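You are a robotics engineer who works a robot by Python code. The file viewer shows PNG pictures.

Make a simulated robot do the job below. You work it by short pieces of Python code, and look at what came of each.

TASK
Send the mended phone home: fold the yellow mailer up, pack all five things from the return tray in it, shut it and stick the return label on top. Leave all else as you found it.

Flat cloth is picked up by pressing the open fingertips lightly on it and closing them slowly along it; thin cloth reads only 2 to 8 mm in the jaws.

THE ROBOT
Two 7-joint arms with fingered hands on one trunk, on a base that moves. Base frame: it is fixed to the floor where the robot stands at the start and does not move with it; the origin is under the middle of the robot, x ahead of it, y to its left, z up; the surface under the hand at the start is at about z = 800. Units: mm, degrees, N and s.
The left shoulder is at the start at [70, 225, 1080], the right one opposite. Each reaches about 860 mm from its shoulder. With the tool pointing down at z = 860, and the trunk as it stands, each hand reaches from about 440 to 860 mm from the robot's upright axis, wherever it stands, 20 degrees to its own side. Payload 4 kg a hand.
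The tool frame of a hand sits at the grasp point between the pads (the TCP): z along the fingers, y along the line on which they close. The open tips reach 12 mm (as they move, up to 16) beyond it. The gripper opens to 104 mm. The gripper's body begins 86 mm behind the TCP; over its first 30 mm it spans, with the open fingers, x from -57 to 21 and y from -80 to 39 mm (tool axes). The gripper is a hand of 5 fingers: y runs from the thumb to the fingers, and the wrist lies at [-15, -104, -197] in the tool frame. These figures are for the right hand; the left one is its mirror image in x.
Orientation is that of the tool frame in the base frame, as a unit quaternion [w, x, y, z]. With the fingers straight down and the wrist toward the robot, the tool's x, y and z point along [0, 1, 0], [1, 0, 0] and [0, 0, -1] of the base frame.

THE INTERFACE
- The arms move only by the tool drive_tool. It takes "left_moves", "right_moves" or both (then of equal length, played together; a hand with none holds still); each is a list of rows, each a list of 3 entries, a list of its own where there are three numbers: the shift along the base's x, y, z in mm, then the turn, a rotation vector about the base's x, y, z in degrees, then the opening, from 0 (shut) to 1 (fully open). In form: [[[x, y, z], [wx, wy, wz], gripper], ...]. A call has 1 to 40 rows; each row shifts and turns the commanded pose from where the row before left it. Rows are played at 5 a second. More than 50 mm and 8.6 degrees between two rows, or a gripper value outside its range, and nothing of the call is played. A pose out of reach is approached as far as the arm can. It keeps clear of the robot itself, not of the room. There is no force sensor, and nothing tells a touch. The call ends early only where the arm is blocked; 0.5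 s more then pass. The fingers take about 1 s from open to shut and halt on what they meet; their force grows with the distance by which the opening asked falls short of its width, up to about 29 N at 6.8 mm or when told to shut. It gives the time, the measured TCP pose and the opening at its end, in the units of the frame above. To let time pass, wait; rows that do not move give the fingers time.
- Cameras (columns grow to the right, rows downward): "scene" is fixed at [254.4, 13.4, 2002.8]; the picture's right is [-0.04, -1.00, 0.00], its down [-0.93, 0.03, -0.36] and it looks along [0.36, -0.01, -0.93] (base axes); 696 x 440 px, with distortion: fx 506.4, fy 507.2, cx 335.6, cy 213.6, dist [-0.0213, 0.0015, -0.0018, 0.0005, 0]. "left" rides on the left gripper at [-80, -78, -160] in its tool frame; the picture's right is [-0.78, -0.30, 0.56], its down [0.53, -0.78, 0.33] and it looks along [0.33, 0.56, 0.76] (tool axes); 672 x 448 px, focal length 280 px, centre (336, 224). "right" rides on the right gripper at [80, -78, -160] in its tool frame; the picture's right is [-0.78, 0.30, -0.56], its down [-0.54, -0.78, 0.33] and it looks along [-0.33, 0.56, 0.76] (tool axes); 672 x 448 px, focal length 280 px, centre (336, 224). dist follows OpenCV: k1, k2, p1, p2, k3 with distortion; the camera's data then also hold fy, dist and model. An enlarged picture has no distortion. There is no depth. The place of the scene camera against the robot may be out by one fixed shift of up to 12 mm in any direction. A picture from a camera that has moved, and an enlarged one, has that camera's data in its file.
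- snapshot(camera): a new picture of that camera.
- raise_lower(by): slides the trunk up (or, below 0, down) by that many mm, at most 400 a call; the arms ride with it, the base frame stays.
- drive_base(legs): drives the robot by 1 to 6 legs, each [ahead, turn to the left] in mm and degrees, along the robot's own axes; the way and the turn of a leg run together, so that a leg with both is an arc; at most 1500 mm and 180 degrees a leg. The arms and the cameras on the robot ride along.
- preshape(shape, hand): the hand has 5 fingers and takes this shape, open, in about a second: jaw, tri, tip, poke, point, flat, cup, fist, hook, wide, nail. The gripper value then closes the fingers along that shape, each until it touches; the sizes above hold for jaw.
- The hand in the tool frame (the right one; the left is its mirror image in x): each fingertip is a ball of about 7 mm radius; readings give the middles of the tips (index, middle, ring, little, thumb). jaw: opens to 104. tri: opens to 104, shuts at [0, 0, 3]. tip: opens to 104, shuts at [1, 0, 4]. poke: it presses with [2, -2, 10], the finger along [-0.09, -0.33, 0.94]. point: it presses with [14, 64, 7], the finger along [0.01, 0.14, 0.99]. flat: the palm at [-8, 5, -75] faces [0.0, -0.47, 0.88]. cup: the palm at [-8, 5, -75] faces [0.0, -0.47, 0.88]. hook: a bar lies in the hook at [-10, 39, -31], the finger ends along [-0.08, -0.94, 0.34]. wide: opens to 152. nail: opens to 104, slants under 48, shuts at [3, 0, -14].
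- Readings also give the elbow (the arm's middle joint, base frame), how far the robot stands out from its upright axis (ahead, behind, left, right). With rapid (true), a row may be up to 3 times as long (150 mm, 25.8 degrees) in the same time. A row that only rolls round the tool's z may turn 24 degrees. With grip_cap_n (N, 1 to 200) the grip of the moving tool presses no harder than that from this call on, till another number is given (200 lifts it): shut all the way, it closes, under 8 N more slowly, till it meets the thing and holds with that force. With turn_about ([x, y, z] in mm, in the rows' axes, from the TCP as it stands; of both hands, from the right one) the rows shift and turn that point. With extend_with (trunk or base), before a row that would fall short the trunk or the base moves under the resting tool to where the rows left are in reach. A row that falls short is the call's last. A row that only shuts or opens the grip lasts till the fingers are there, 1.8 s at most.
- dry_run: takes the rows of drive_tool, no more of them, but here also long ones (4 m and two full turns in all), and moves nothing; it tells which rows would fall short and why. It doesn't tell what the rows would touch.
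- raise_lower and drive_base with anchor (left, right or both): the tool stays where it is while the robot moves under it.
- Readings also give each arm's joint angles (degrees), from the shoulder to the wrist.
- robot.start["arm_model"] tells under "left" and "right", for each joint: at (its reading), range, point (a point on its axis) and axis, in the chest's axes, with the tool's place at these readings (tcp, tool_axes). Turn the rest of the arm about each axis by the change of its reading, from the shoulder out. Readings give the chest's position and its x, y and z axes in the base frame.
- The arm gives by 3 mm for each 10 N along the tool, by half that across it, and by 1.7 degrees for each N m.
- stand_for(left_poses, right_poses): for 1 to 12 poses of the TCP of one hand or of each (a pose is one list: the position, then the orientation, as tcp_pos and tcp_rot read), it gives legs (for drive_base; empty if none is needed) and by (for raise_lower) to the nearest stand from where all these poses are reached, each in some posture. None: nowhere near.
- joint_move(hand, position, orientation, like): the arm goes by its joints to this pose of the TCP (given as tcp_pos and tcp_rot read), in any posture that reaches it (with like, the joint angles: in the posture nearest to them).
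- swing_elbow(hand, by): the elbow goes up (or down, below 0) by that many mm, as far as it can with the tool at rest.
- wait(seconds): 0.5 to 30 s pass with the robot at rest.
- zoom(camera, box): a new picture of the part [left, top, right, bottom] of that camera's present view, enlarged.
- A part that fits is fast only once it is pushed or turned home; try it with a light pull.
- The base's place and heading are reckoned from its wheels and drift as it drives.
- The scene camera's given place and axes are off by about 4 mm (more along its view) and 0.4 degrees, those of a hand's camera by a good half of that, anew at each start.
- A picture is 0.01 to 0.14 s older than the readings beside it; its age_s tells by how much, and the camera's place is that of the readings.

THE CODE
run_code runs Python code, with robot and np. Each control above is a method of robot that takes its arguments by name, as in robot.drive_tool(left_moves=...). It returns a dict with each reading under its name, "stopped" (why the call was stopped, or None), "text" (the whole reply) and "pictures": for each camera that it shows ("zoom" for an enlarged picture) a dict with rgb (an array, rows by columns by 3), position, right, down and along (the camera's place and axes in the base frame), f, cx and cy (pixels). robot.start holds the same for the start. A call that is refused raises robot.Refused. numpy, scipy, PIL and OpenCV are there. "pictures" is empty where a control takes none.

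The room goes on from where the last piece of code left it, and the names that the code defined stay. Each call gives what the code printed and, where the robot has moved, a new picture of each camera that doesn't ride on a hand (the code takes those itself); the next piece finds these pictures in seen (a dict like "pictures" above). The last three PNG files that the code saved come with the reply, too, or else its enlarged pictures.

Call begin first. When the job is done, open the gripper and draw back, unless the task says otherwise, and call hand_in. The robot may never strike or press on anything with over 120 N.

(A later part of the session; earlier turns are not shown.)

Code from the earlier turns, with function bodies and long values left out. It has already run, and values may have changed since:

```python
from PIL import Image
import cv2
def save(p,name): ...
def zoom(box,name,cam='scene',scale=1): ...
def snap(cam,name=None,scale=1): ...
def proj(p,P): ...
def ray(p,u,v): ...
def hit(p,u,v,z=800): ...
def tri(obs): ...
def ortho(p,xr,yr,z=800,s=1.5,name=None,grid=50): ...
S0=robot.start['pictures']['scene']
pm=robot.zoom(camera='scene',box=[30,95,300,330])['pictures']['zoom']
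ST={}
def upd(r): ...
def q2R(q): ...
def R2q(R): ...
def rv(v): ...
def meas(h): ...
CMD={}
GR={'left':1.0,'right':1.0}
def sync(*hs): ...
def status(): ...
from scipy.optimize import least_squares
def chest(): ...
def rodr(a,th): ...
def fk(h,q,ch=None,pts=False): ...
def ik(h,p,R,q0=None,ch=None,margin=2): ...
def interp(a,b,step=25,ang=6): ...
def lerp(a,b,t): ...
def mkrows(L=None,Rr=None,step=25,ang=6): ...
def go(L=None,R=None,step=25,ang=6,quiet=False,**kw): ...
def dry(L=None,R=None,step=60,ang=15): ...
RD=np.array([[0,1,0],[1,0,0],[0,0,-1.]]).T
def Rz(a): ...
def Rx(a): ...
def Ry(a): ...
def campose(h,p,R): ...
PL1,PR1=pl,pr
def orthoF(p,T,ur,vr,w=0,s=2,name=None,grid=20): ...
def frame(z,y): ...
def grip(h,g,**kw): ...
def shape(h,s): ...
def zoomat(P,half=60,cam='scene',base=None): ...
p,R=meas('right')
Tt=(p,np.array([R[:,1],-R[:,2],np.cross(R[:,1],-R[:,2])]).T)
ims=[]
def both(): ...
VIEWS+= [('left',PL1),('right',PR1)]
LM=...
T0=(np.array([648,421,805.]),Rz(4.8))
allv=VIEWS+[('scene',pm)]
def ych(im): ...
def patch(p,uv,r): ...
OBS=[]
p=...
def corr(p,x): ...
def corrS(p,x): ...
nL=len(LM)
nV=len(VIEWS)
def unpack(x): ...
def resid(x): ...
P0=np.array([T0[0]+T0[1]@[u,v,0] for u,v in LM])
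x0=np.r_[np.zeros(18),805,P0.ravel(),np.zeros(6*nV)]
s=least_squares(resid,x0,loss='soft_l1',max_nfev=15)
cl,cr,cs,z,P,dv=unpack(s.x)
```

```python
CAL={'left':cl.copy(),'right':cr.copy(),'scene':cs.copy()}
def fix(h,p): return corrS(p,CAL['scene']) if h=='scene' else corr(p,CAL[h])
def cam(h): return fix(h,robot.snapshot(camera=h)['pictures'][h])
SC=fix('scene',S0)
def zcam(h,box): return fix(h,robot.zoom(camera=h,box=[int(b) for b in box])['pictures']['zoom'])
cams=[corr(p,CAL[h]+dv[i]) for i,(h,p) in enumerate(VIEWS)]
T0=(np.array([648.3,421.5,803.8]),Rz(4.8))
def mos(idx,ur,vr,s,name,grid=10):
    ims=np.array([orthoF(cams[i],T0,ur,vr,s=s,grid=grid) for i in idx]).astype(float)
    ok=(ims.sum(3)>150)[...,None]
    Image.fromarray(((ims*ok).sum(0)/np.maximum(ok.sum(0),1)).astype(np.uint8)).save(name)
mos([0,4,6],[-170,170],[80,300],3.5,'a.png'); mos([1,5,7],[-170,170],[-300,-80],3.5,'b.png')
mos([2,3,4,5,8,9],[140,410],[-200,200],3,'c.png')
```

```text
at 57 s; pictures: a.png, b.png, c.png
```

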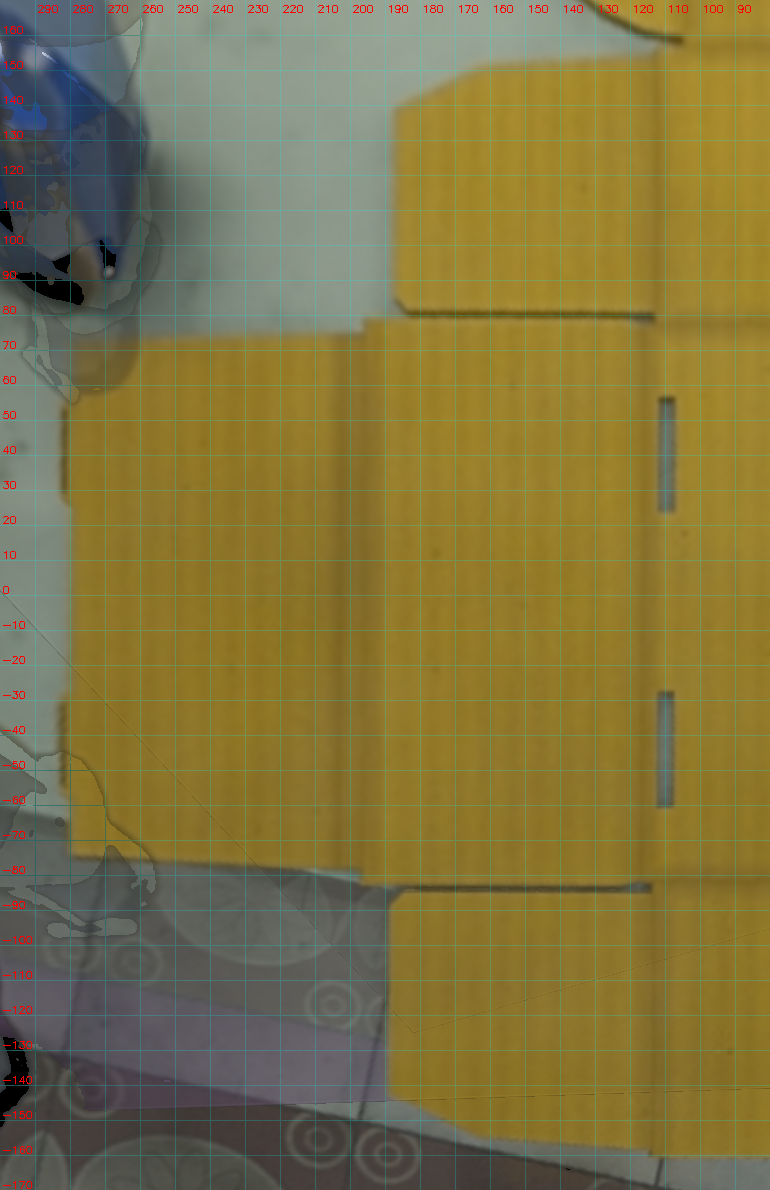

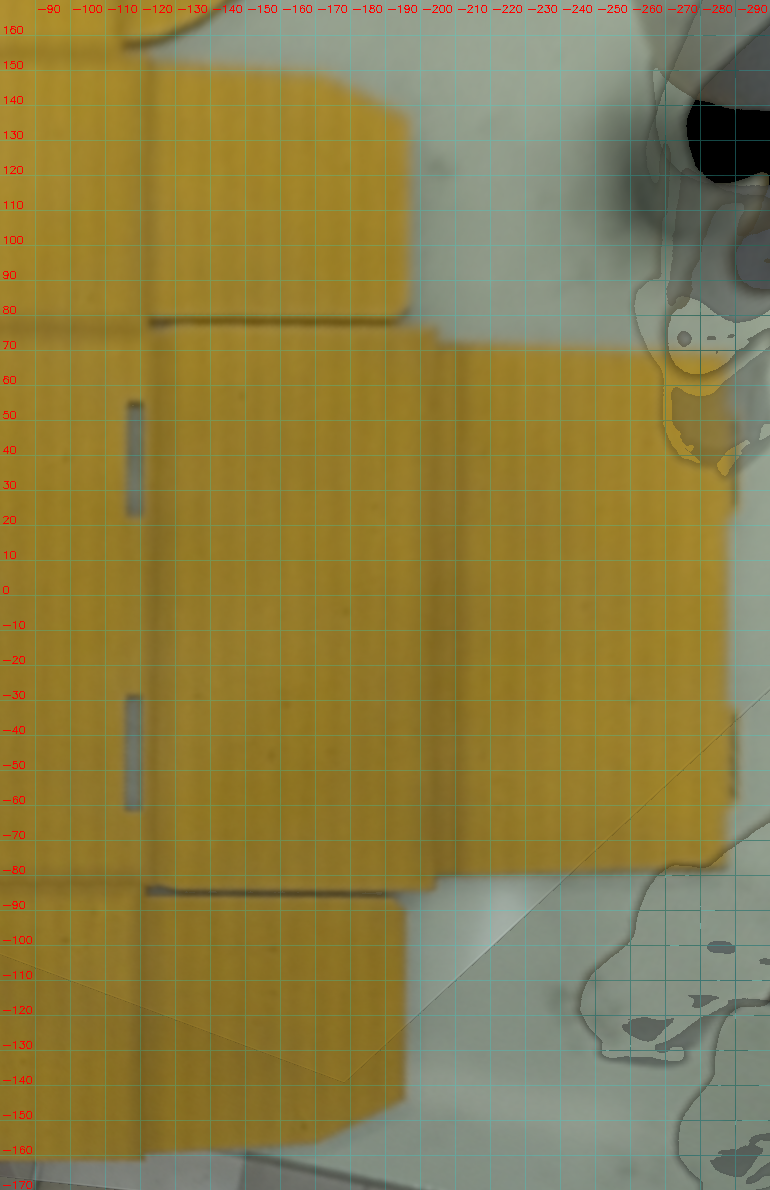

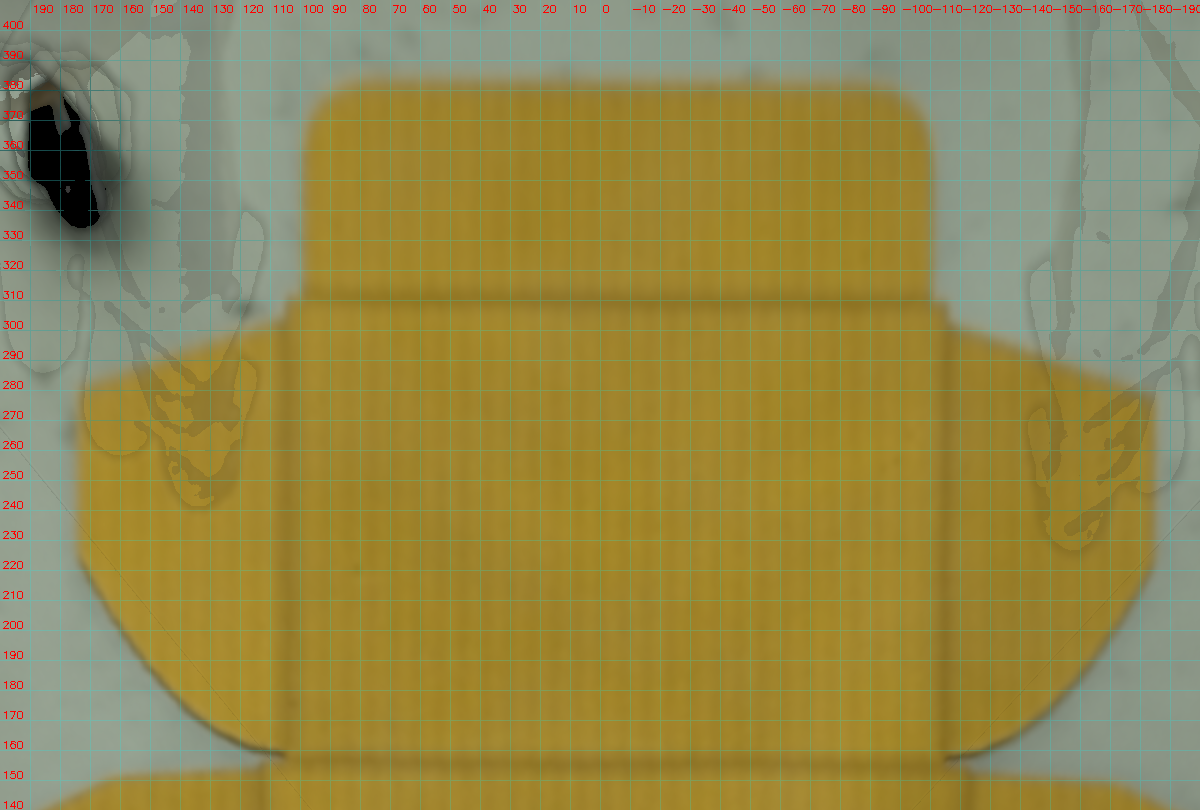

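```python
o=T0[0]+T0[1]@[-2.5,-4.3,-1.0]
BOX={'o':o,'yaw':4.47}
def BT(): return BOX['o'],Rz(BOX['yaw'])
def bw(p): return BT()[0]+BT()[1]@np.array(p,float)
def wb(P): return (np.array(P,float)-BT()[0])@BT()[1]
def bR(R): return Rz(BOX['yaw'])@R
PAN={}
def addp(n,par,hp,ax,poly): PAN[n]=(par,np.array(hp,float),np.array(ax,float),np.array([[u,v,0] for u,v in poly],float))
addp('base',None,[0,0,0],[0,0,1],[(-79.3,-120.3),(79.3,-120.3),(79.3,120.3),(-79.3,120.3)])
addp('F','base',[-79.3,0,0],[0,1,0],[(-79.3,-117.5),(-79.3,117.5),(-158.5,117.5),(-158.5,-117.5)])
addp('B','base',[79.3,0,0],[0,-1,0],[(79.3,-117.5),(79.3,117.5),(158,117.5),(158,-117.5)])
addp('lid','B',[158,0,0],[0,-1,0],[(158,-110),(158,110),(312.5,110),(312.5,-110)])
addp('T','lid',[312.5,0,0],[0,-1,0],[(312.5,-104.5),(312.5,104.5),(368,104.5),(380,99),(386,87),(386,-87),(380,-99),(368,-104.5)])
for s,n in((1,'L'),(-1,'R')):
    for t,m in((-1,'F'),(1,'B')):
        addp(m+n,m,[0,s*117.5,0],[s,0,0],[(t*82,s*117.5),(t*82.5,s*188),(t*86,s*192),(t*141,s*192),(t*153,s*167),(t*156.5,s*117.5)])
    addp('S'+n,'base',[0,s*120.3,0],[s,0,0],[(-81,s*120.3),(81,s*120.3),(81,s*199.5),(-81,s*199.5)])
    addp('P'+n,'S'+n,[0,s*199.5,0],[s,0,0],[(-77,s*199.5),(77,s*199.5),(77,s*206),(-77,s*206)])
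    addp('I'+n,'P'+n,[0,s*206,0],[s,0,0],[(-77,s*206),(77,s*206),(74,s*284),(-74,s*284)])
    addp('W'+n,'lid',[0,s*110,0],[s,0,0],[(161,s*110),(306,s*110),(283,s*180),(226,s*180),(195,s*160),(175,s*142),(165,s*126)])
ANG={n:0.0 for n in PAN}
def ptf(n,A=None):
    A=A or ANG
    if n is None: 
        o,R=BT(); return R,o
    par,hp,ax,_=PAN[n]; R,t=ptf(par,A); Ri=rodr(ax,np.radians(A[n]))
    return R@Ri,t+R@(hp-Ri@hp)
def pp(n,p,A=None):
    R,t=ptf(n,A); return np.array(p,float)@R.T+t
def poly(n,A=None): return pp(n,PAN[n][3],A)
def overlay(p,A=None,s=1.6,name=None,names=None,pts=None):
    im=cv2.resize(p['rgb'],None,fx=s,fy=s,interpolation=cv2.INTER_CUBIC); ov=im.copy()
    for n in names or PAN:
        P=poly(n,A); Q=np.vstack([np.linspace(P[i],P[(i+1)%len(P)],8) for i in range(len(P))])
        ok=((Q-p['position'])@p['along'])>15; uv=(proj(p,Q)+0.5)*s-0.5
        for i in range(len(Q)-1):
            if ok[i] and ok[i+1] and np.abs(uv[i:i+2]).max()<5000: cv2.line(ov,tuple((uv[i]*16).astype(int).tolist()),tuple((uv[i+1]*16).astype(int).tolist()),(255,0,255),1,cv2.LINE_AA,4)
    if pts is not None:
        for q in proj(p,pts): cv2.circle(ov,(int(q[0]*s),int(q[1]*s)),4,(0,255,255),1)
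    im=cv2.addWeighted(im,0.4,ov,0.6,0)
    if name: Image.fromarray(im).save(name)
    return im
# rough hand model (right hand, tool frame): spheres
def caps(a,b,r0,r1=None,n=None):
    a=np.array(a,float);b=np.array(b,float); r1=r0 if r1 is None else r1
    n=n or max(2,int(np.linalg.norm(b-a)/6)+1)
    return [np.r_[a+(b-a)*t,r0+(r1-r0)*t] for t in np.linspace(0,1,n)]
MCP=np.array([[10,28,-71],[-10,32,-74],[-28,28,-76],[-44,18,-80.]]); FL_=[82,92,86,76]
def tipsfor(sh,g):
    if sh in('jaw','tri','tip'):
        a=np.array([[6,58.5,3],[-11,59,4],[-28,60,0],[-43,57,-19],[0,-59,2.]]); b=np.array([[6,6,4],[-11,6,4],[-27,7,0],[-42,9,-12],[0,-8,3.]]); t=b+(a-b)*g
        cur=np.array([[0,0,0],[-9,-4,-47],[-25,-7,-55],[-37,-8,-61.]])
        if sh=='tip': t[1:4]=cur[1:]; t[0,0]=1
        if sh=='tri': t[2:4]=cur[2:]
        return t
    if sh=='nail':
        w=104*g/2+7; return np.array([[2,w,-14],[-9,-4,-47],[-25,-7,-55],[-37,-8,-61],[1.5,-w,-14.]])
    return np.array({'poke':[[1.8,2,4],[-9.4,-3.8,-45.2],[-24.8,-7.4,-50.9],[-38,-7.8,-57.2],[11.1,1.1,-39.3]],
     'point':[[13.9,61.5,2],[-9.9,-7.2,-55.2],[-25.2,-9.7,-59.9],[-37,-10.4,-61.9],[18.2,33.9,-27.2]],
     'flat':[[10.8,95.5,-23.9],[-10.8,102,-14],[-31.8,92,-18],[-55,72,-30],[39.3,57.6,-46.8]],
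     'fist':[[5.1,-6.2,-54],[-10.4,-7.7,-52.3],[-25.4,-10.1,-60.1],[-37.3,-10.1,-60.3],[21,21.2,-19.1]]}[sh],float)
def handS(h,sh,g):
    T=tipsfor(sh,g); S=[]; lab=[]
    def add(x,l): S.extend(x); lab.extend([l]*len(x))
    for i in range(4):
        m,t=MCP[i],T[i]; d=np.linalg.norm(t-m); nm='imrl'[i]
        if t[2]<-40:
            k=np.array([m[0],30,-28-3*i]); k2=np.array([m[0],2,-26-4*i]); add(caps(m,k,9)+caps(k,k2,9)+caps(k2,t,8),nm+'curl')
        else:
            e=(t-m)/d; nrm=np.array([0,e[2],-e[1]]); L=FL_[i]; b=np.sqrt(max(L*L-d*d,0))*0.42
            k=m+e*d*0.52+nrm*b; add(caps(m,k,9),nm+'prox'); add(caps(k,t,8.5,7)[:-1],nm+'dist'); add([np.r_[t,7]],nm+'tip')
    t=T[4]; b=np.array([8,-30,-88.])
    if sh in('point','fist'): k1=np.array([20,-22,-48.]); k2=np.array([20,2,-24.])
    elif sh=='poke': k1=np.array([12,-42,-45.]); k2=np.array([12,-20,-22.])
    elif sh=='flat': k1=np.array([30,2,-75.]); k2=np.array([35,33,-60.])
    elif sh=='nail': k1=np.array([5,-45,-45.]); k2=np.array([3,t[1]-24,-16.])
    else: k1=np.array([5,-25-18*g,-46.]); k2=np.array([2,t[1]-9+11*g,-20.])
    add(caps(b,k1,15,12),'tmeta'); add(caps(k1,k2,10)+caps(k2,t,9.5,7.5)[:-1],'thumb'); add([np.r_[t,7.5]],'ttip')
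    for x,f in((5,0),(-12,1),(-27,2),(-41,3)): add(caps([x*.6-6,-35,-115],[x,MCP[f][1]-8,MCP[f][2]-10],19,16,5),'palm')
    add(caps([-15,-58,-136],[-15,-104,-197],38,48,4),'wrist')
    add(caps([20,-70,-150],[60,-84,-168],10,10,4)+[np.array([85,-86,-171,24.])],'cam')
    S=np.array(S)
    if h=='left': S[:,0]*=-1
    return S,np.array(lab)
def dpoly(C,n,A=None):
    R,t=ptf(n,A); L=(C-t)@R; P=PAN[n][3][:,:2]; q=L[:,:2]
    d=np.full(len(C),1e9); ins=np.zeros(len(C),bool)
    for i in range(len(P)):
        a,b=P[i],P[(i+1)%len(P)]; e=b-a; tt=np.clip((q-a)@e/(e@e),0,1); d=np.minimum(d,np.linalg.norm(q-a-tt[:,None]*e,axis=1))
        if a[1]!=b[1]: ins^=((a[1]>q[:,1])!=(b[1]>q[:,1]))&(q[:,0]<a[0]+(q[:,1]-a[1])*e[0]/e[1])
    return np.hypot(np.where(ins,0,d),L[:,2])-1
TZ=801.8
pe=cams[0]; 
E1=hit(cams[0],596/1.6-0,486/1.6,TZ); E2=hit(cams[1],345/1.6,568/1.6,TZ); print(E1,E2)
en=np.array([E1[1]-E2[1],-(E1[0]-E2[0]),0]); en/=np.linalg.norm(en); print(en, wb(E1),wb(E2))
# things near
print('eye1',tri([(cams[1],593/1.6,182/1.6),(cams[3],1011-672,164),(cams[7],1024-672,101)]),'eye2',tri([(cams[1],588/1.6,273/1.6),(cams[3],1006-672,228)]))
print('die',tri([(cams[2],326,255),(fix('scene',pm),116,218)]))
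print('scope',tri([(cams[0],100/1.6,413/1.6),(cams[2],12,286)]),tri([(cams[0],103/1.6,313/1.6),(cams[2],42,227)]))
overlay(cams[2],name='a.png'); overlay(fix('scene',pm),name='b.png')
```

```text
[557.4 692.6 801.8] [496.7 206.9 801.8]
[ 1.  -0.1  0. ] [-67.  281.7  -1. ] [-165.4 -197.8   -1. ]
eye1 (array([914. , 194.4, 844.3]), [np.float64(2.963364355881153), np.float64(1.456083784460464), np.float64(1.5991294683179975)]) eye2 (array([783.3, 159.9, 858.7]), [np.float64(0.950114980115203), np.float64(0.9501149801151625)])
die (array([733.8, 712.1, 847.1]), [np.float64(1.369193974327648), np.float64(1.3691939743276726)])
scope (array([ 940.5, 1388.1,  933.4]), [np.float64(1.2003331594945141), np.float64(1.200333159494444)]) (array([ 907.3, 1109.6, 1016.2]), [np.float64(0.8221276352339166), np.float64(0.822127635233901)])
at 57 s; pictures: a.png, b.png
```

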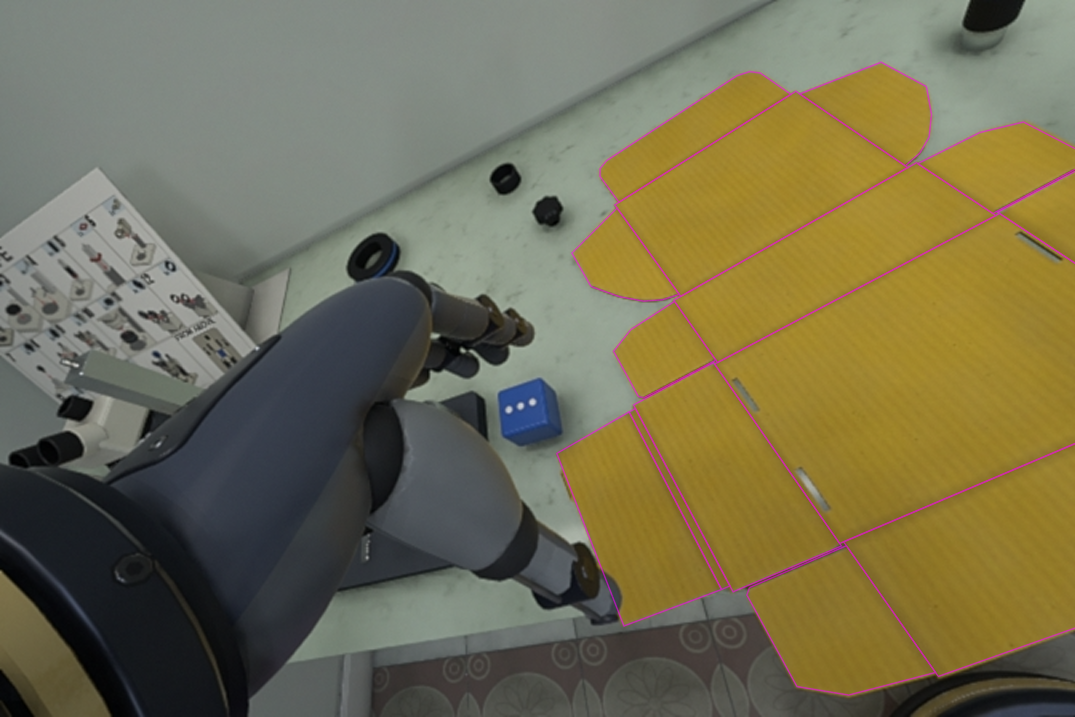

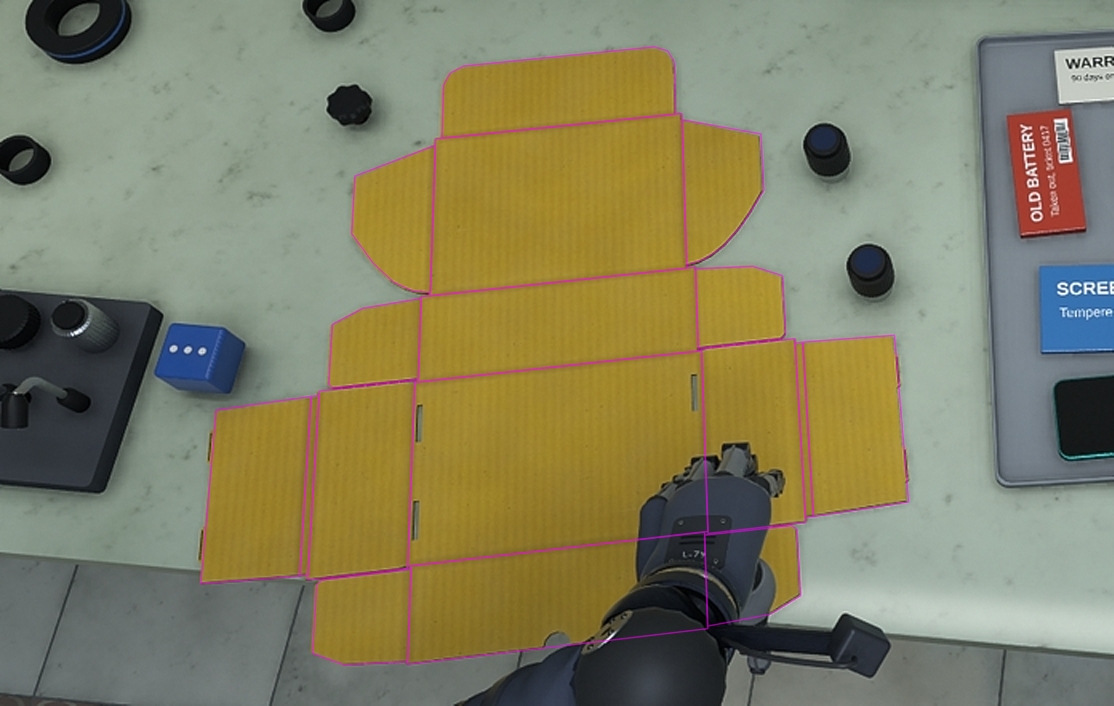

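```python
OBST={'eye1':([910,196],19,864),'eye2':([783,160],19,864),'die':([740,724],33,852),'knob':([988,642],21,840),'plate1':([760,820],50,875),'plate2':([670,835],50,860)}
def clear(h,p,R,sh=None,g=None,A=None,thr=8,other=None,skip=()):
    S,lab=handS(h,sh or ST[h+'_shape'],GR[h] if g is None else g); C=p+S[:,:3]@R.T; r=S[:,3]; out=[]
    def rep(n,d):
        if n in skip: return
        for l in np.unique(lab[d<thr]): out.append('%s:%s %.0f'%(n,l,d[lab==l].min()))
    for n in PAN: rep(n,dpoly(C,n,A)-r)
    s=(C-E1)@en; dz=C[:,2]-TZ
    rep('table',np.where(s>0,dz,np.hypot(s,np.maximum(dz,0)))-r)
    for n,(c,rr,zt) in OBST.items(): rep(n,np.hypot(np.maximum(np.linalg.norm(C[:,:2]-c,axis=1)-rr,0),np.maximum(C[:,2]-zt,0))-r)
    if other is not None:
        oh='left' if h=='right' else 'right'; op,oR=other[:2]
        S2,_=handS(oh,other[2] if len(other)>2 else ST[oh+'_shape'],other[3] if len(other)>3 else GR[oh]); C2=op+S2[:,:3]@oR.T
        rep('OTHER',(np.linalg.norm(C[:,None]-C2[None],axis=2)-r[:,None]-S2[None,:,3]).min(1)-10)
    return out
def tipw(h,i=None):
    p,R=meas(h); T=p+np.array(ST[h+'_fingertips'])@R.T
    return T if i is None else T[i]
def at(tool_pt,P,R): return (np.array(P,float)-R@np.array(tool_pt,float),R)
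def nudge(h,d,**kw):
    p,R=CMD[h]; return go(**{'L' if h=='left' else 'R':(p+np.array(d,float),R)},**kw)
Rh=bR(Rz(70)@RD)
go(L=([600,680,1000],Rz(0)@RD),R=(bw([0,-30,90]),Rh,0.8),quiet=True)
go(R=(bw([0,-30,20]),Rh,0.8))
for i in range(7):
    nudge('right',[0,0,-2],quiet=True)
    print(CMD['right'][0][2],meas('right')[0][2],tipw('right')[:,2],np.array(ST['right_fingertips'])[[0,1,4]].ravel())
    if meas('right')[0][2]-CMD['right'][0][2]>2.5: break
```

```text
left p [599.2 680.5 997.7] err [-0.8  0.5 -2.3] rot err [ 0.2  0.2 -0.1] w 103.9 jaw q [ 55.8  63.  -50.  119.1  54.6 -78.8  45.6] elb [ 273.1  899.5 1120.8]
right p [646.3 389.6 822.1] err [-2.2  2.5 -0.7] rot err [ 0.1  0.2 -0.1] w 84.8 jaw q [ 73.1  27.3 -96.6  80.9  91.9 -38.6 -23.8] elb [ 465.8   36.2 1109.7]
t 61.5 stopped None base [88.1, 376.3, 3.3] chest [89.1, 375.4, 1201.3]
820.8 820.8 [817.1 816.8 820.8 836.1 818.5] [  6.   48.6   3.8 -11.   48.3   4.   -0.1 -50.2   2.2]
818.8 818.3 [814.6 814.3 818.3 833.6 816. ] [  6.   48.6   3.8 -11.   48.3   4.   -0.1 -50.2   2.2]
816.8 817.1 [813.4 813.1 817.1 832.4 814.8] [  6.   48.6   3.8 -11.   48.3   4.   -0.1 -50.2   2.2]
814.8 815.1 [811.4 811.1 815.1 830.4 812.8] [  6.   48.6   3.8 -11.   48.3   4.   -0.1 -50.2   2.2]
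812.8 814.7 [811.2 811.5 815.  830.4 812.2] [  6.   48.6   3.8 -10.2  50.2   3.5  -0.1 -50.2   2.2]
810.8 814.8 [811.2 812.8 815.1 830.6 812.4] [  6.   48.6   3.8 -11.1  47.3   2.3  -0.1 -50.2   2.2]
at 65 s; pictures: scene
```

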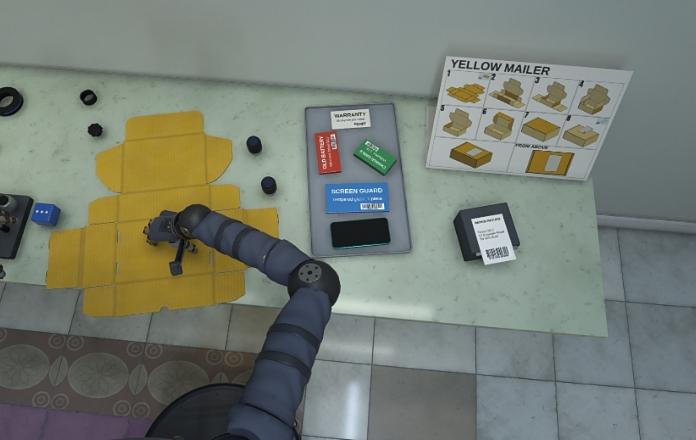

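```python
def ori(yaw,pitch=0,roll=0): return bR(Rz(yaw)@Ry(-pitch)@Rx(roll)@RD)
PT={'left':np.array([-13.9,61.5,2.]),'right':np.array([13.9,61.5,2.])}
def arcF(th,v,r,off=8):
    t=np.radians(th); return bw([-79.3-r*np.cos(t)-off*np.sin(t),v,r*np.sin(t)-off*np.cos(t)])
shape('left','point')
W=[];q=None
for th,pit,yaw in[(-15,55,-50),(0,55,-50),(20,48,-48),(40,38,-45),(60,28,-40),(90,15,-35),(120,10,-35)]:
    w=at(PT['left'],arcF(th,80,62),ori(yaw,pit)); W.append(w)
    q,e=ik('left',*w,q0=q); A=dict(ANG,F=max(th,0))
    print(th,w[0],q,round(e,1),clear('left',*w,A=A,other=meas('right')))
pre=(W[0][0]+bR(np.eye(3))@[-45,20,0],W[0][1]); pre2=(pre[0]+[0,0,120],pre[1])
print(clear('left',*pre))
r=dry(L=[pre2,pre]+W)
```

```text
-15 [487.3 522.2 729.8] [  3.7  46.9 -58.6  86.9  26.9  40.8   5.4] 0.0 ['F:idist 1', 'F:iprox 0', 'FL:idist 4', 'FL:iprox 2', 'FL:lcurl 5', 'FL:mcurl 5', 'FL:palm 3', 'FL:rcurl -1']
0 [483.1 521.8 745.6] [  2.3  48.9 -57.3  91.3  28.1  38.8   4.3] 0.0 ['F:idist -8', 'F:iprox -3', 'F:itip 0', 'FL:idist 3', 'FL:iprox 2', 'FL:lcurl -9', 'FL:mcurl -3', 'FL:palm 7', 'FL:rcurl -10']
20 [478.7 525.3 772.1] [ -3.1  53.4 -50.1 104.1  33.7  23.9  -0.8] 0.0 ['F:idist -7', 'F:iprox -0', 'F:itip 0', 'FL:idist 6', 'FL:iprox 6', 'FL:lcurl -9', 'FL:mcurl -0', 'FL:rcurl -9']
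40 [479.7 529.3 800.2] [-12.5  52.2 -33.8 117.1  33.9   0.5  -1.1] 0.0 ['F:idist -3', 'F:iprox 4', 'F:itip 0', 'F:mcurl 7', 'FL:lcurl -9', 'FL:mcurl 2', 'FL:rcurl -8']
60 [486.2 531.  825.4] [-14.3  46.1 -24.1 126.9  26.7 -24.9   6.4] 0.0 ['F:idist 0', 'F:itip 0', 'FL:lcurl -6', 'FL:mcurl 8', 'FL:rcurl -2']
90 [508.3 532.4 850.8] [ -0.4  41.3 -26.1 130.8  26.7 -54.6  13.6] 0.0 ['F:idist 2', 'F:itip -0']
120 [539.5 535.4 851.8] [  9.4  38.7 -28.6 125.   31.8 -62.4  11.8] 0.0 ['F:idist 4', 'F:itip -0']
[]
14 every row is in reach
left fingertips at the last pose, as now bent (base frame): [[587.0, 490.0, 863.0], [529.0, 552.0, 904.0], [534.0, 567.0, 907.0], [539.0, 579.0, 910.0], [553.0, 505.0, 883.0]]
at 66 s; pictures: scene
```

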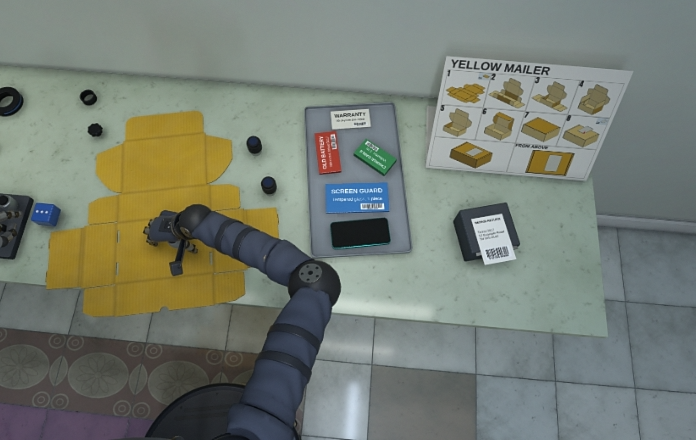

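```python
W=[];q=None
for th,pit,yaw in[(-18,58,-25),(0,58,-25),(20,50,-25),(40,40,-25),(60,30,-25),(90,18,-25),(120,12,-25)]:
    w=at(PT['left'],arcF(th,60,65),ori(yaw,pit)); W.append(w)
    q,e=ik('left',*w,q0=q); A=dict(ANG,F=max(th,0))
    print(th,w[0],q,round(e,1),clear('left',*w,A=A,other=meas('right')))
pre=(W[0][0]+bR(np.eye(3))@[-30,15,0],W[0][1]); pre2=(pre[0]+[0,30,120],ori(-25,40))
print(clear('left',*pre),clear('left',*pre2))
r=dry(L=[pre2,pre]+W)
```

```text
-18 [476.  491.1 724. ] [-23.2  18.8 -26.4  90.8  15.5  33.5  -8.5] 0.0 []
0 [470.4 490.6 743.7] [-25.8  19.4 -25.3  96.2  15.8  30.6  -9.4] 0.0 ['F:idist -6', 'F:itip 0', 'FL:lcurl 7']
20 [465.2 493.1 771.7] [-31.   19.  -20.7 109.9  16.5  12.9 -11.3] 0.0 ['F:idist -2', 'F:itip 0', 'FL:lcurl 7']
40 [467.2 496.4 800.5] [-32.7  15.8 -15.9 122.5  14.6 -10.  -10.8] 0.0 ['F:idist -0', 'F:itip 0', 'FL:lcurl 7']
60 [477.2 499.6 826.1] [-28.   12.4 -14.  131.1  11.6 -34.2  -8. ] 0.0 ['F:idist 1', 'F:itip -0']
90 [504.  503.8 850.7] [-13.6   9.5 -14.3 133.6  10.3 -63.   -4.3] 0.0 ['F:idist 3', 'F:itip -0']
120 [536.1 506.9 852.3] [ -3.1   8.  -14.5 128.   11.5 -73.9  -3.6] 0.0 ['F:idist 5', 'F:itip -0']
[] []
15 every row is in reach
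left fingertips at the last pose, as now bent (base frame): [[591.0, 471.0, 865.0], [522.0, 522.0, 904.0], [523.0, 538.0, 906.0], [527.0, 550.0, 909.0], [554.0, 479.0, 884.0]]
at 66 s; pictures: scene
```

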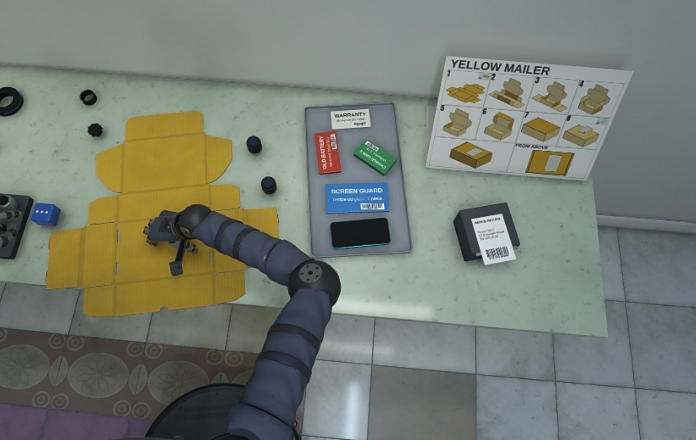

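```python
def views(hs=('left','right'),ov=True,s=1.5,zoomP=None,half=75,A=None,names=None):
    out={}
    for h in hs:
        p=cam(h); out[h]=p
        overlay(p,A,s=s,name=h+'.png',names=(names if ov else ['base']))
    if zoomP is not False:
        p=fix('scene',zoomat(bw([30,0,40]) if zoomP is None else zoomP,half,base=SC)); out['scene']=p
        overlay(p,A,s=s,name='scene.png',names=(names if ov else ['base']))
    global V; V=out
    return out
ok=go(L=[pre2,pre,W[0]])
v=views()
```

```text
left p [475.3 490.6 722.3] err [-0.7 -0.5 -1.7] rot err [-0.   0.2  0.3] w 0.0 point q [   1.    38.4  -69.7   91.4 -110.3  -54.8  138.1] elb [148.2 795.1 927.2]
right p [648.4 387.7 814.9] err [-0.1  0.6  4.1] rot err [ 0.4 -0.2 -0.1] w 81.1 jaw q [ 73.3  27.  -98.1  80.2  92.6 -36.9 -24.4] elb [ 467.3   40.8 1108.5]
t 70.4 stopped None base [88.0, 376.3, 3.3] chest [88.7, 376.6, 1197.4]
at 70 s; pictures: scene, left.png, right.png, scene.png
```

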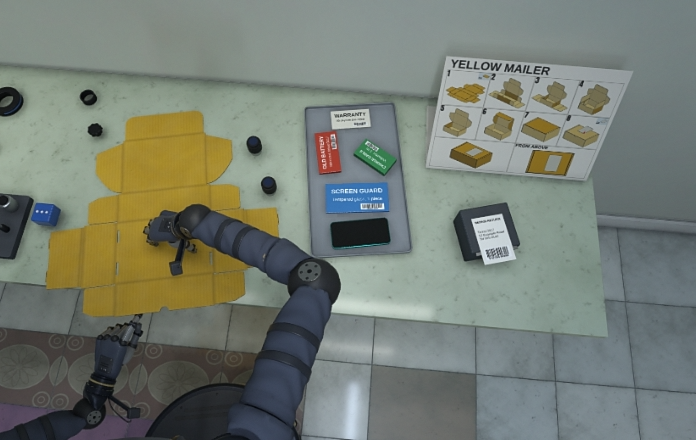

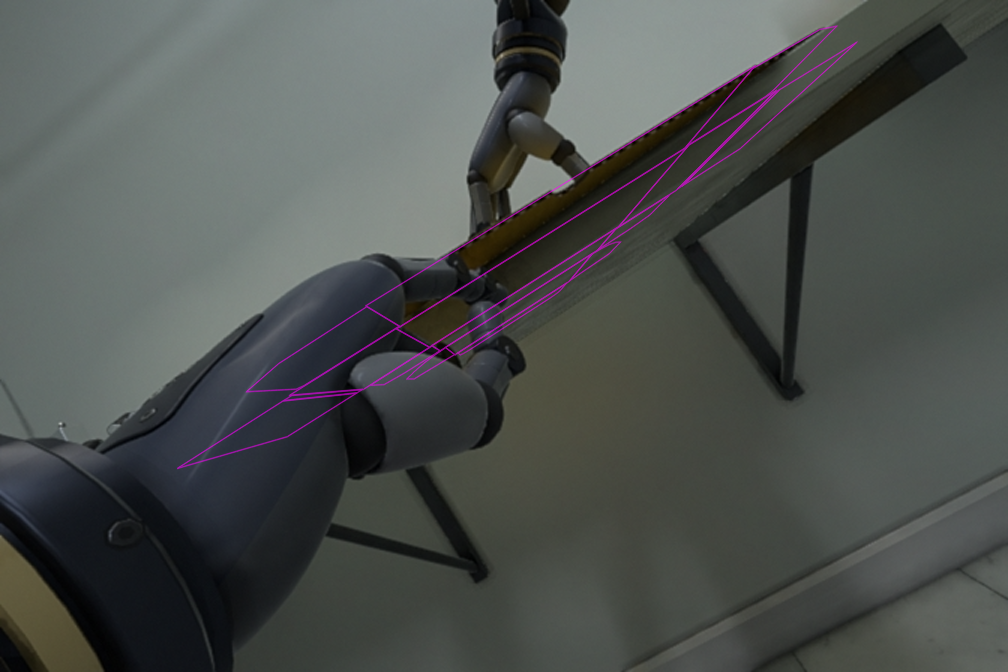

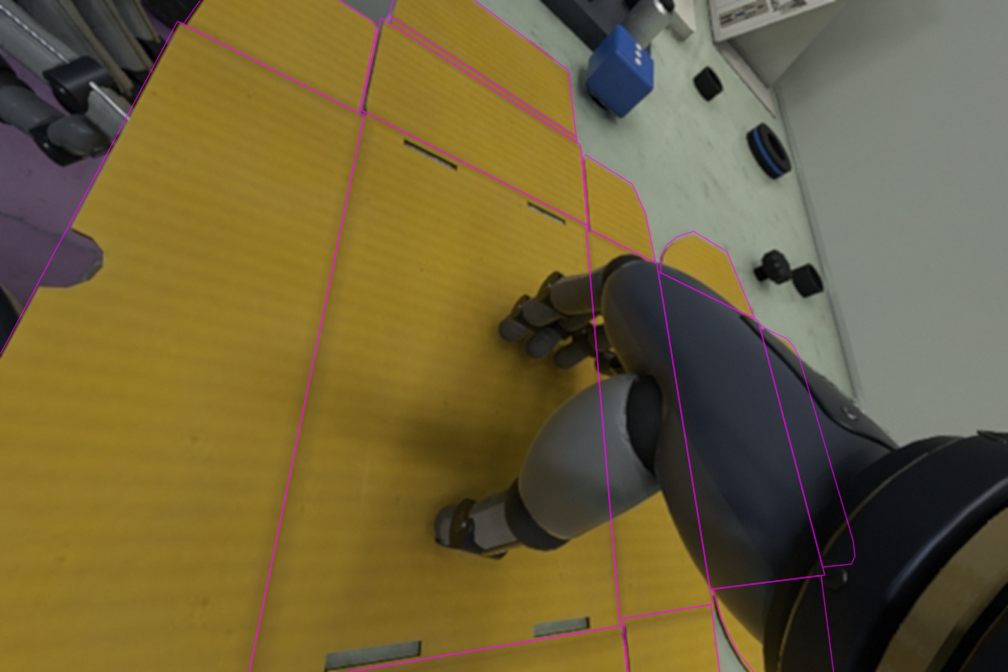

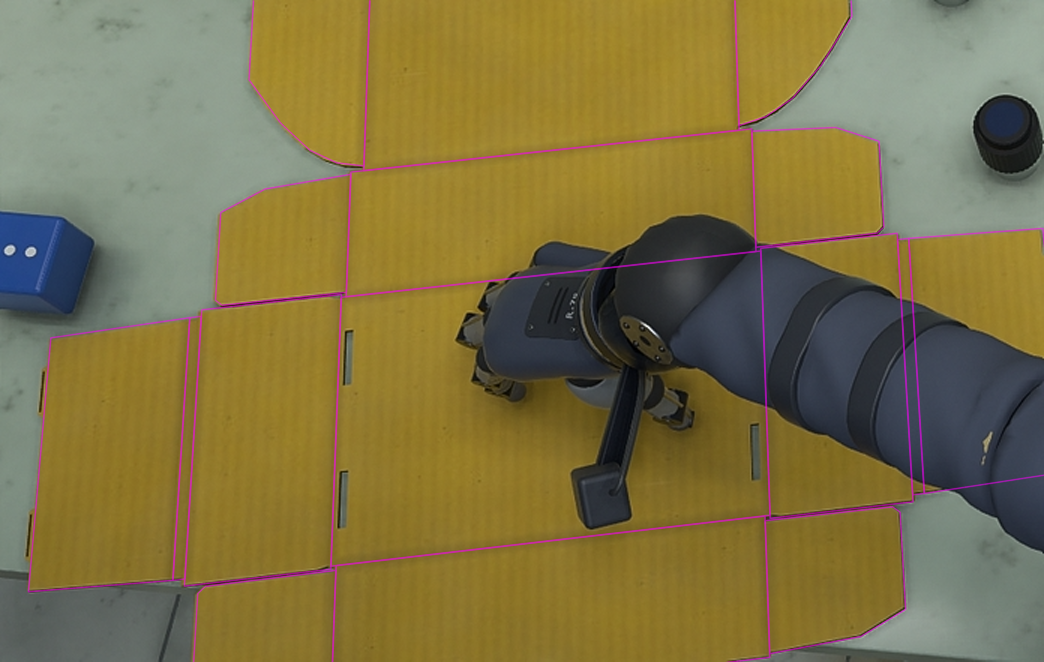

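```python
ok=go(L=W[1:6],step=10,ang=4)
ANG['F']=90
v=views()
```

```text
left p [501.  504.3 847.9] err [-3.   0.5 -2.8] rot err [ 0.4  0.4 -0.4] w 0.0 point q [ 23.4  51.6 -63.5 134.1  -1.7 -59.   58.7] elb [ 229.1  855.8 1001.3]
right p [649.7 388.1 816.2] err [1.2 1.  5.4] rot err [ 0.1 -0.4 -0.2] w 82.0 jaw q [ 73.6  26.8 -98.1  80.1  92.5 -37.1 -24.2] elb [ 469.1   42.5 1111. ]
t 74.1 stopped None base [88.0, 376.3, 3.3] chest [88.6, 376.9, 1197.4]
at 74 s; pictures: scene, left.png, right.png, scene.png
```

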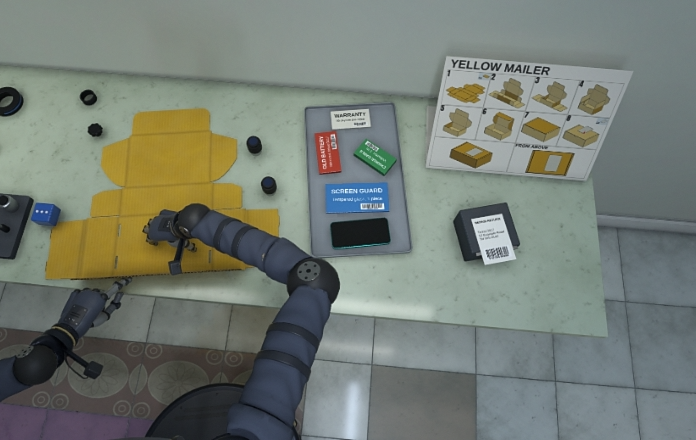

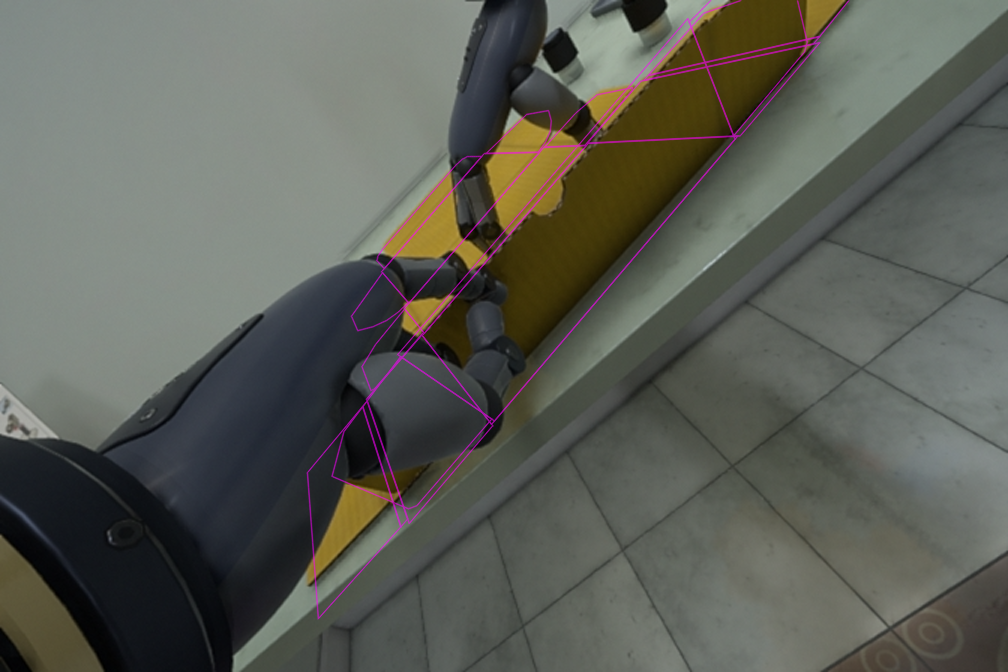

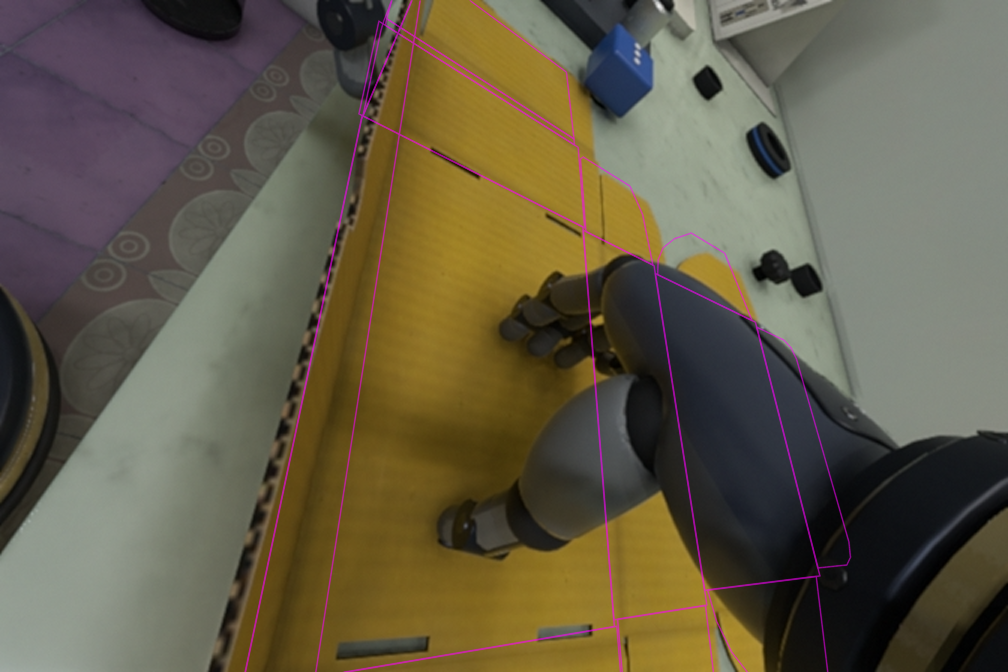

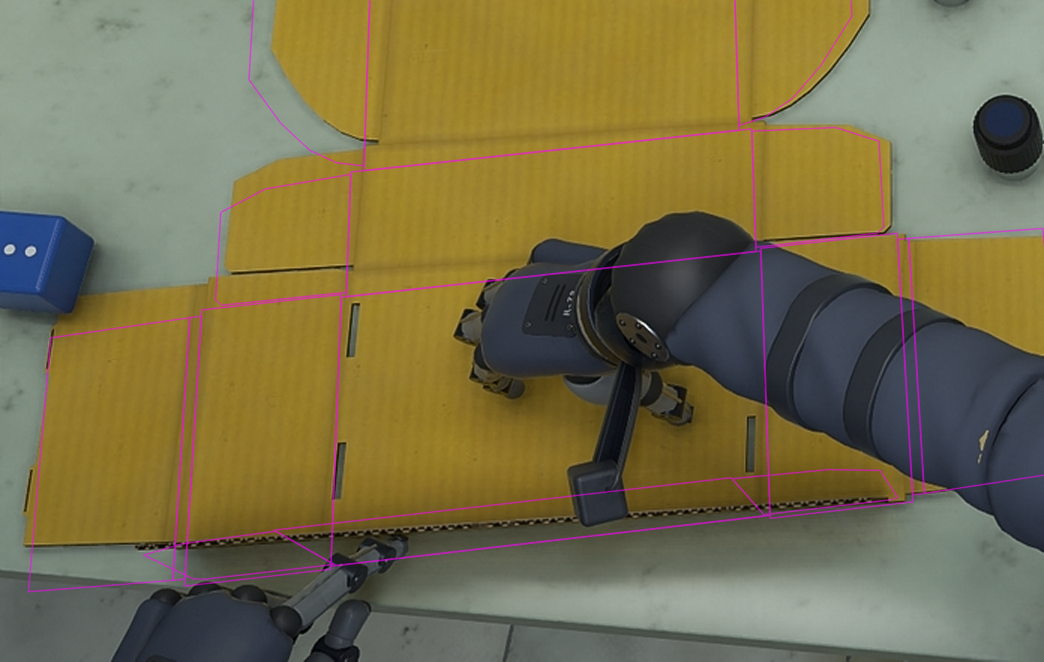

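```python
def fit(obs,free=(),pose=True,s=1.5,apply=True,full=False):
    """obs: (cam,panel,(u,v),(px,py)) ; pixel in the s-scaled picture. (u,v) may be a pair of points: an edge"""
    o0=BOX['o'].copy(); y0=BOX['yaw']; A=dict(ANG)
    def setx(x):
        if pose: BOX['o']=o0+[x[0],x[1],0]; BOX['yaw']=y0+x[2]
        for i,n in enumerate(free): A[n]=x[3+i]
    x0=np.r_[0,0,0,[ANG[n] for n in free]]
    def res(x,raw=False):
        setx(x); r=[]
        for c,n,uv,px in obs:
            p=V[c] if isinstance(c,str) else c; px=(np.array(px,float)+0.5)/s-0.5; d=ray(p,*px)
            uv=np.array(uv,float)
            if uv.ndim==1:
                X=pp(n,[uv[0],uv[1],uv[2] if len(uv)>2 else 0],A)-p['position']; e=X-d*(X@d); r.append(e)
            else:
                a=pp(n,[*uv[0],0],A); b=pp(n,[*uv[1],0],A); nn=np.cross(b-a,d); nn/=np.linalg.norm(nn); r.append(nn*((a-p['position'])@nn))
        if raw: return [round(float(np.linalg.norm(e)),1) for e in r]
        return np.r_[np.concatenate(r),0.01*(x-x0)]
    so=least_squares(res,x0,loss='soft_l1',f_scale=2); rr=res(so.x,True)
    print('box',BOX['o'],round(BOX['yaw'],2),'shift',so.x[:3],{n:round(A[n],1) for n in free},'res',rr)
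    if apply: ANG.update(A)
    else: BOX['o']=o0; BOX['yaw']=y0
fit([('scene','base',(58.5,114),(356,304)),('scene','base',(26,114),(351,356)),('scene','base',(-58.5,114),(337,498)),('scene','base',(-26,-114),(751,417)),('scene','base',(-58.5,-114),(750,471)),('scene','IL',(-74,284),(25,545)),('scene','FL',(-141,192),(135,546)),('scene','F',((-158.5,0),(-158.5,10)),(500,526)),('scene','F',((-158.5,0),(-158.5,10)),(740,509)),('right','F',((-158.5,0),(-158.5,10)),(250,560))],['F'])
p,R=CMD['left']
go(L=(p+[-60,10,-5],R),step=8)
v=views()
```

```text
box [656.9 418.7 802.8] 1.43 shift [10.7  1.6 -3. ] {'F': np.float64(74.8)} res [1.4, 0.6, 0.6, 0.1, 0.9, 0.6, 0.8, 1.1, 0.3, 0.8]
left p [443.  513.5 844.5] err [-1.  -0.3 -1.2] rot err [0.1 0.1 0. ] w 96.0 point q [ 13.5  56.7 -64.2 141.4 -12.7 -59.8  63.4] elb [ 187.1  874.  1007.5]
right p [650.1 387.1 814. ] err [1.6 0.  3.2] rot err [ 0.3 -0.3 -0.3] w 82.2 jaw q [ 73.4  27.  -98.1  80.1  92.5 -36.8 -24.3] elb [ 465.1   38.5 1111. ]
t 76.1 stopped None base [88.1, 376.3, 3.3] chest [88.9, 376.8, 1197.5]
at 76 s; pictures: scene, left.png, right.png, scene.png
```

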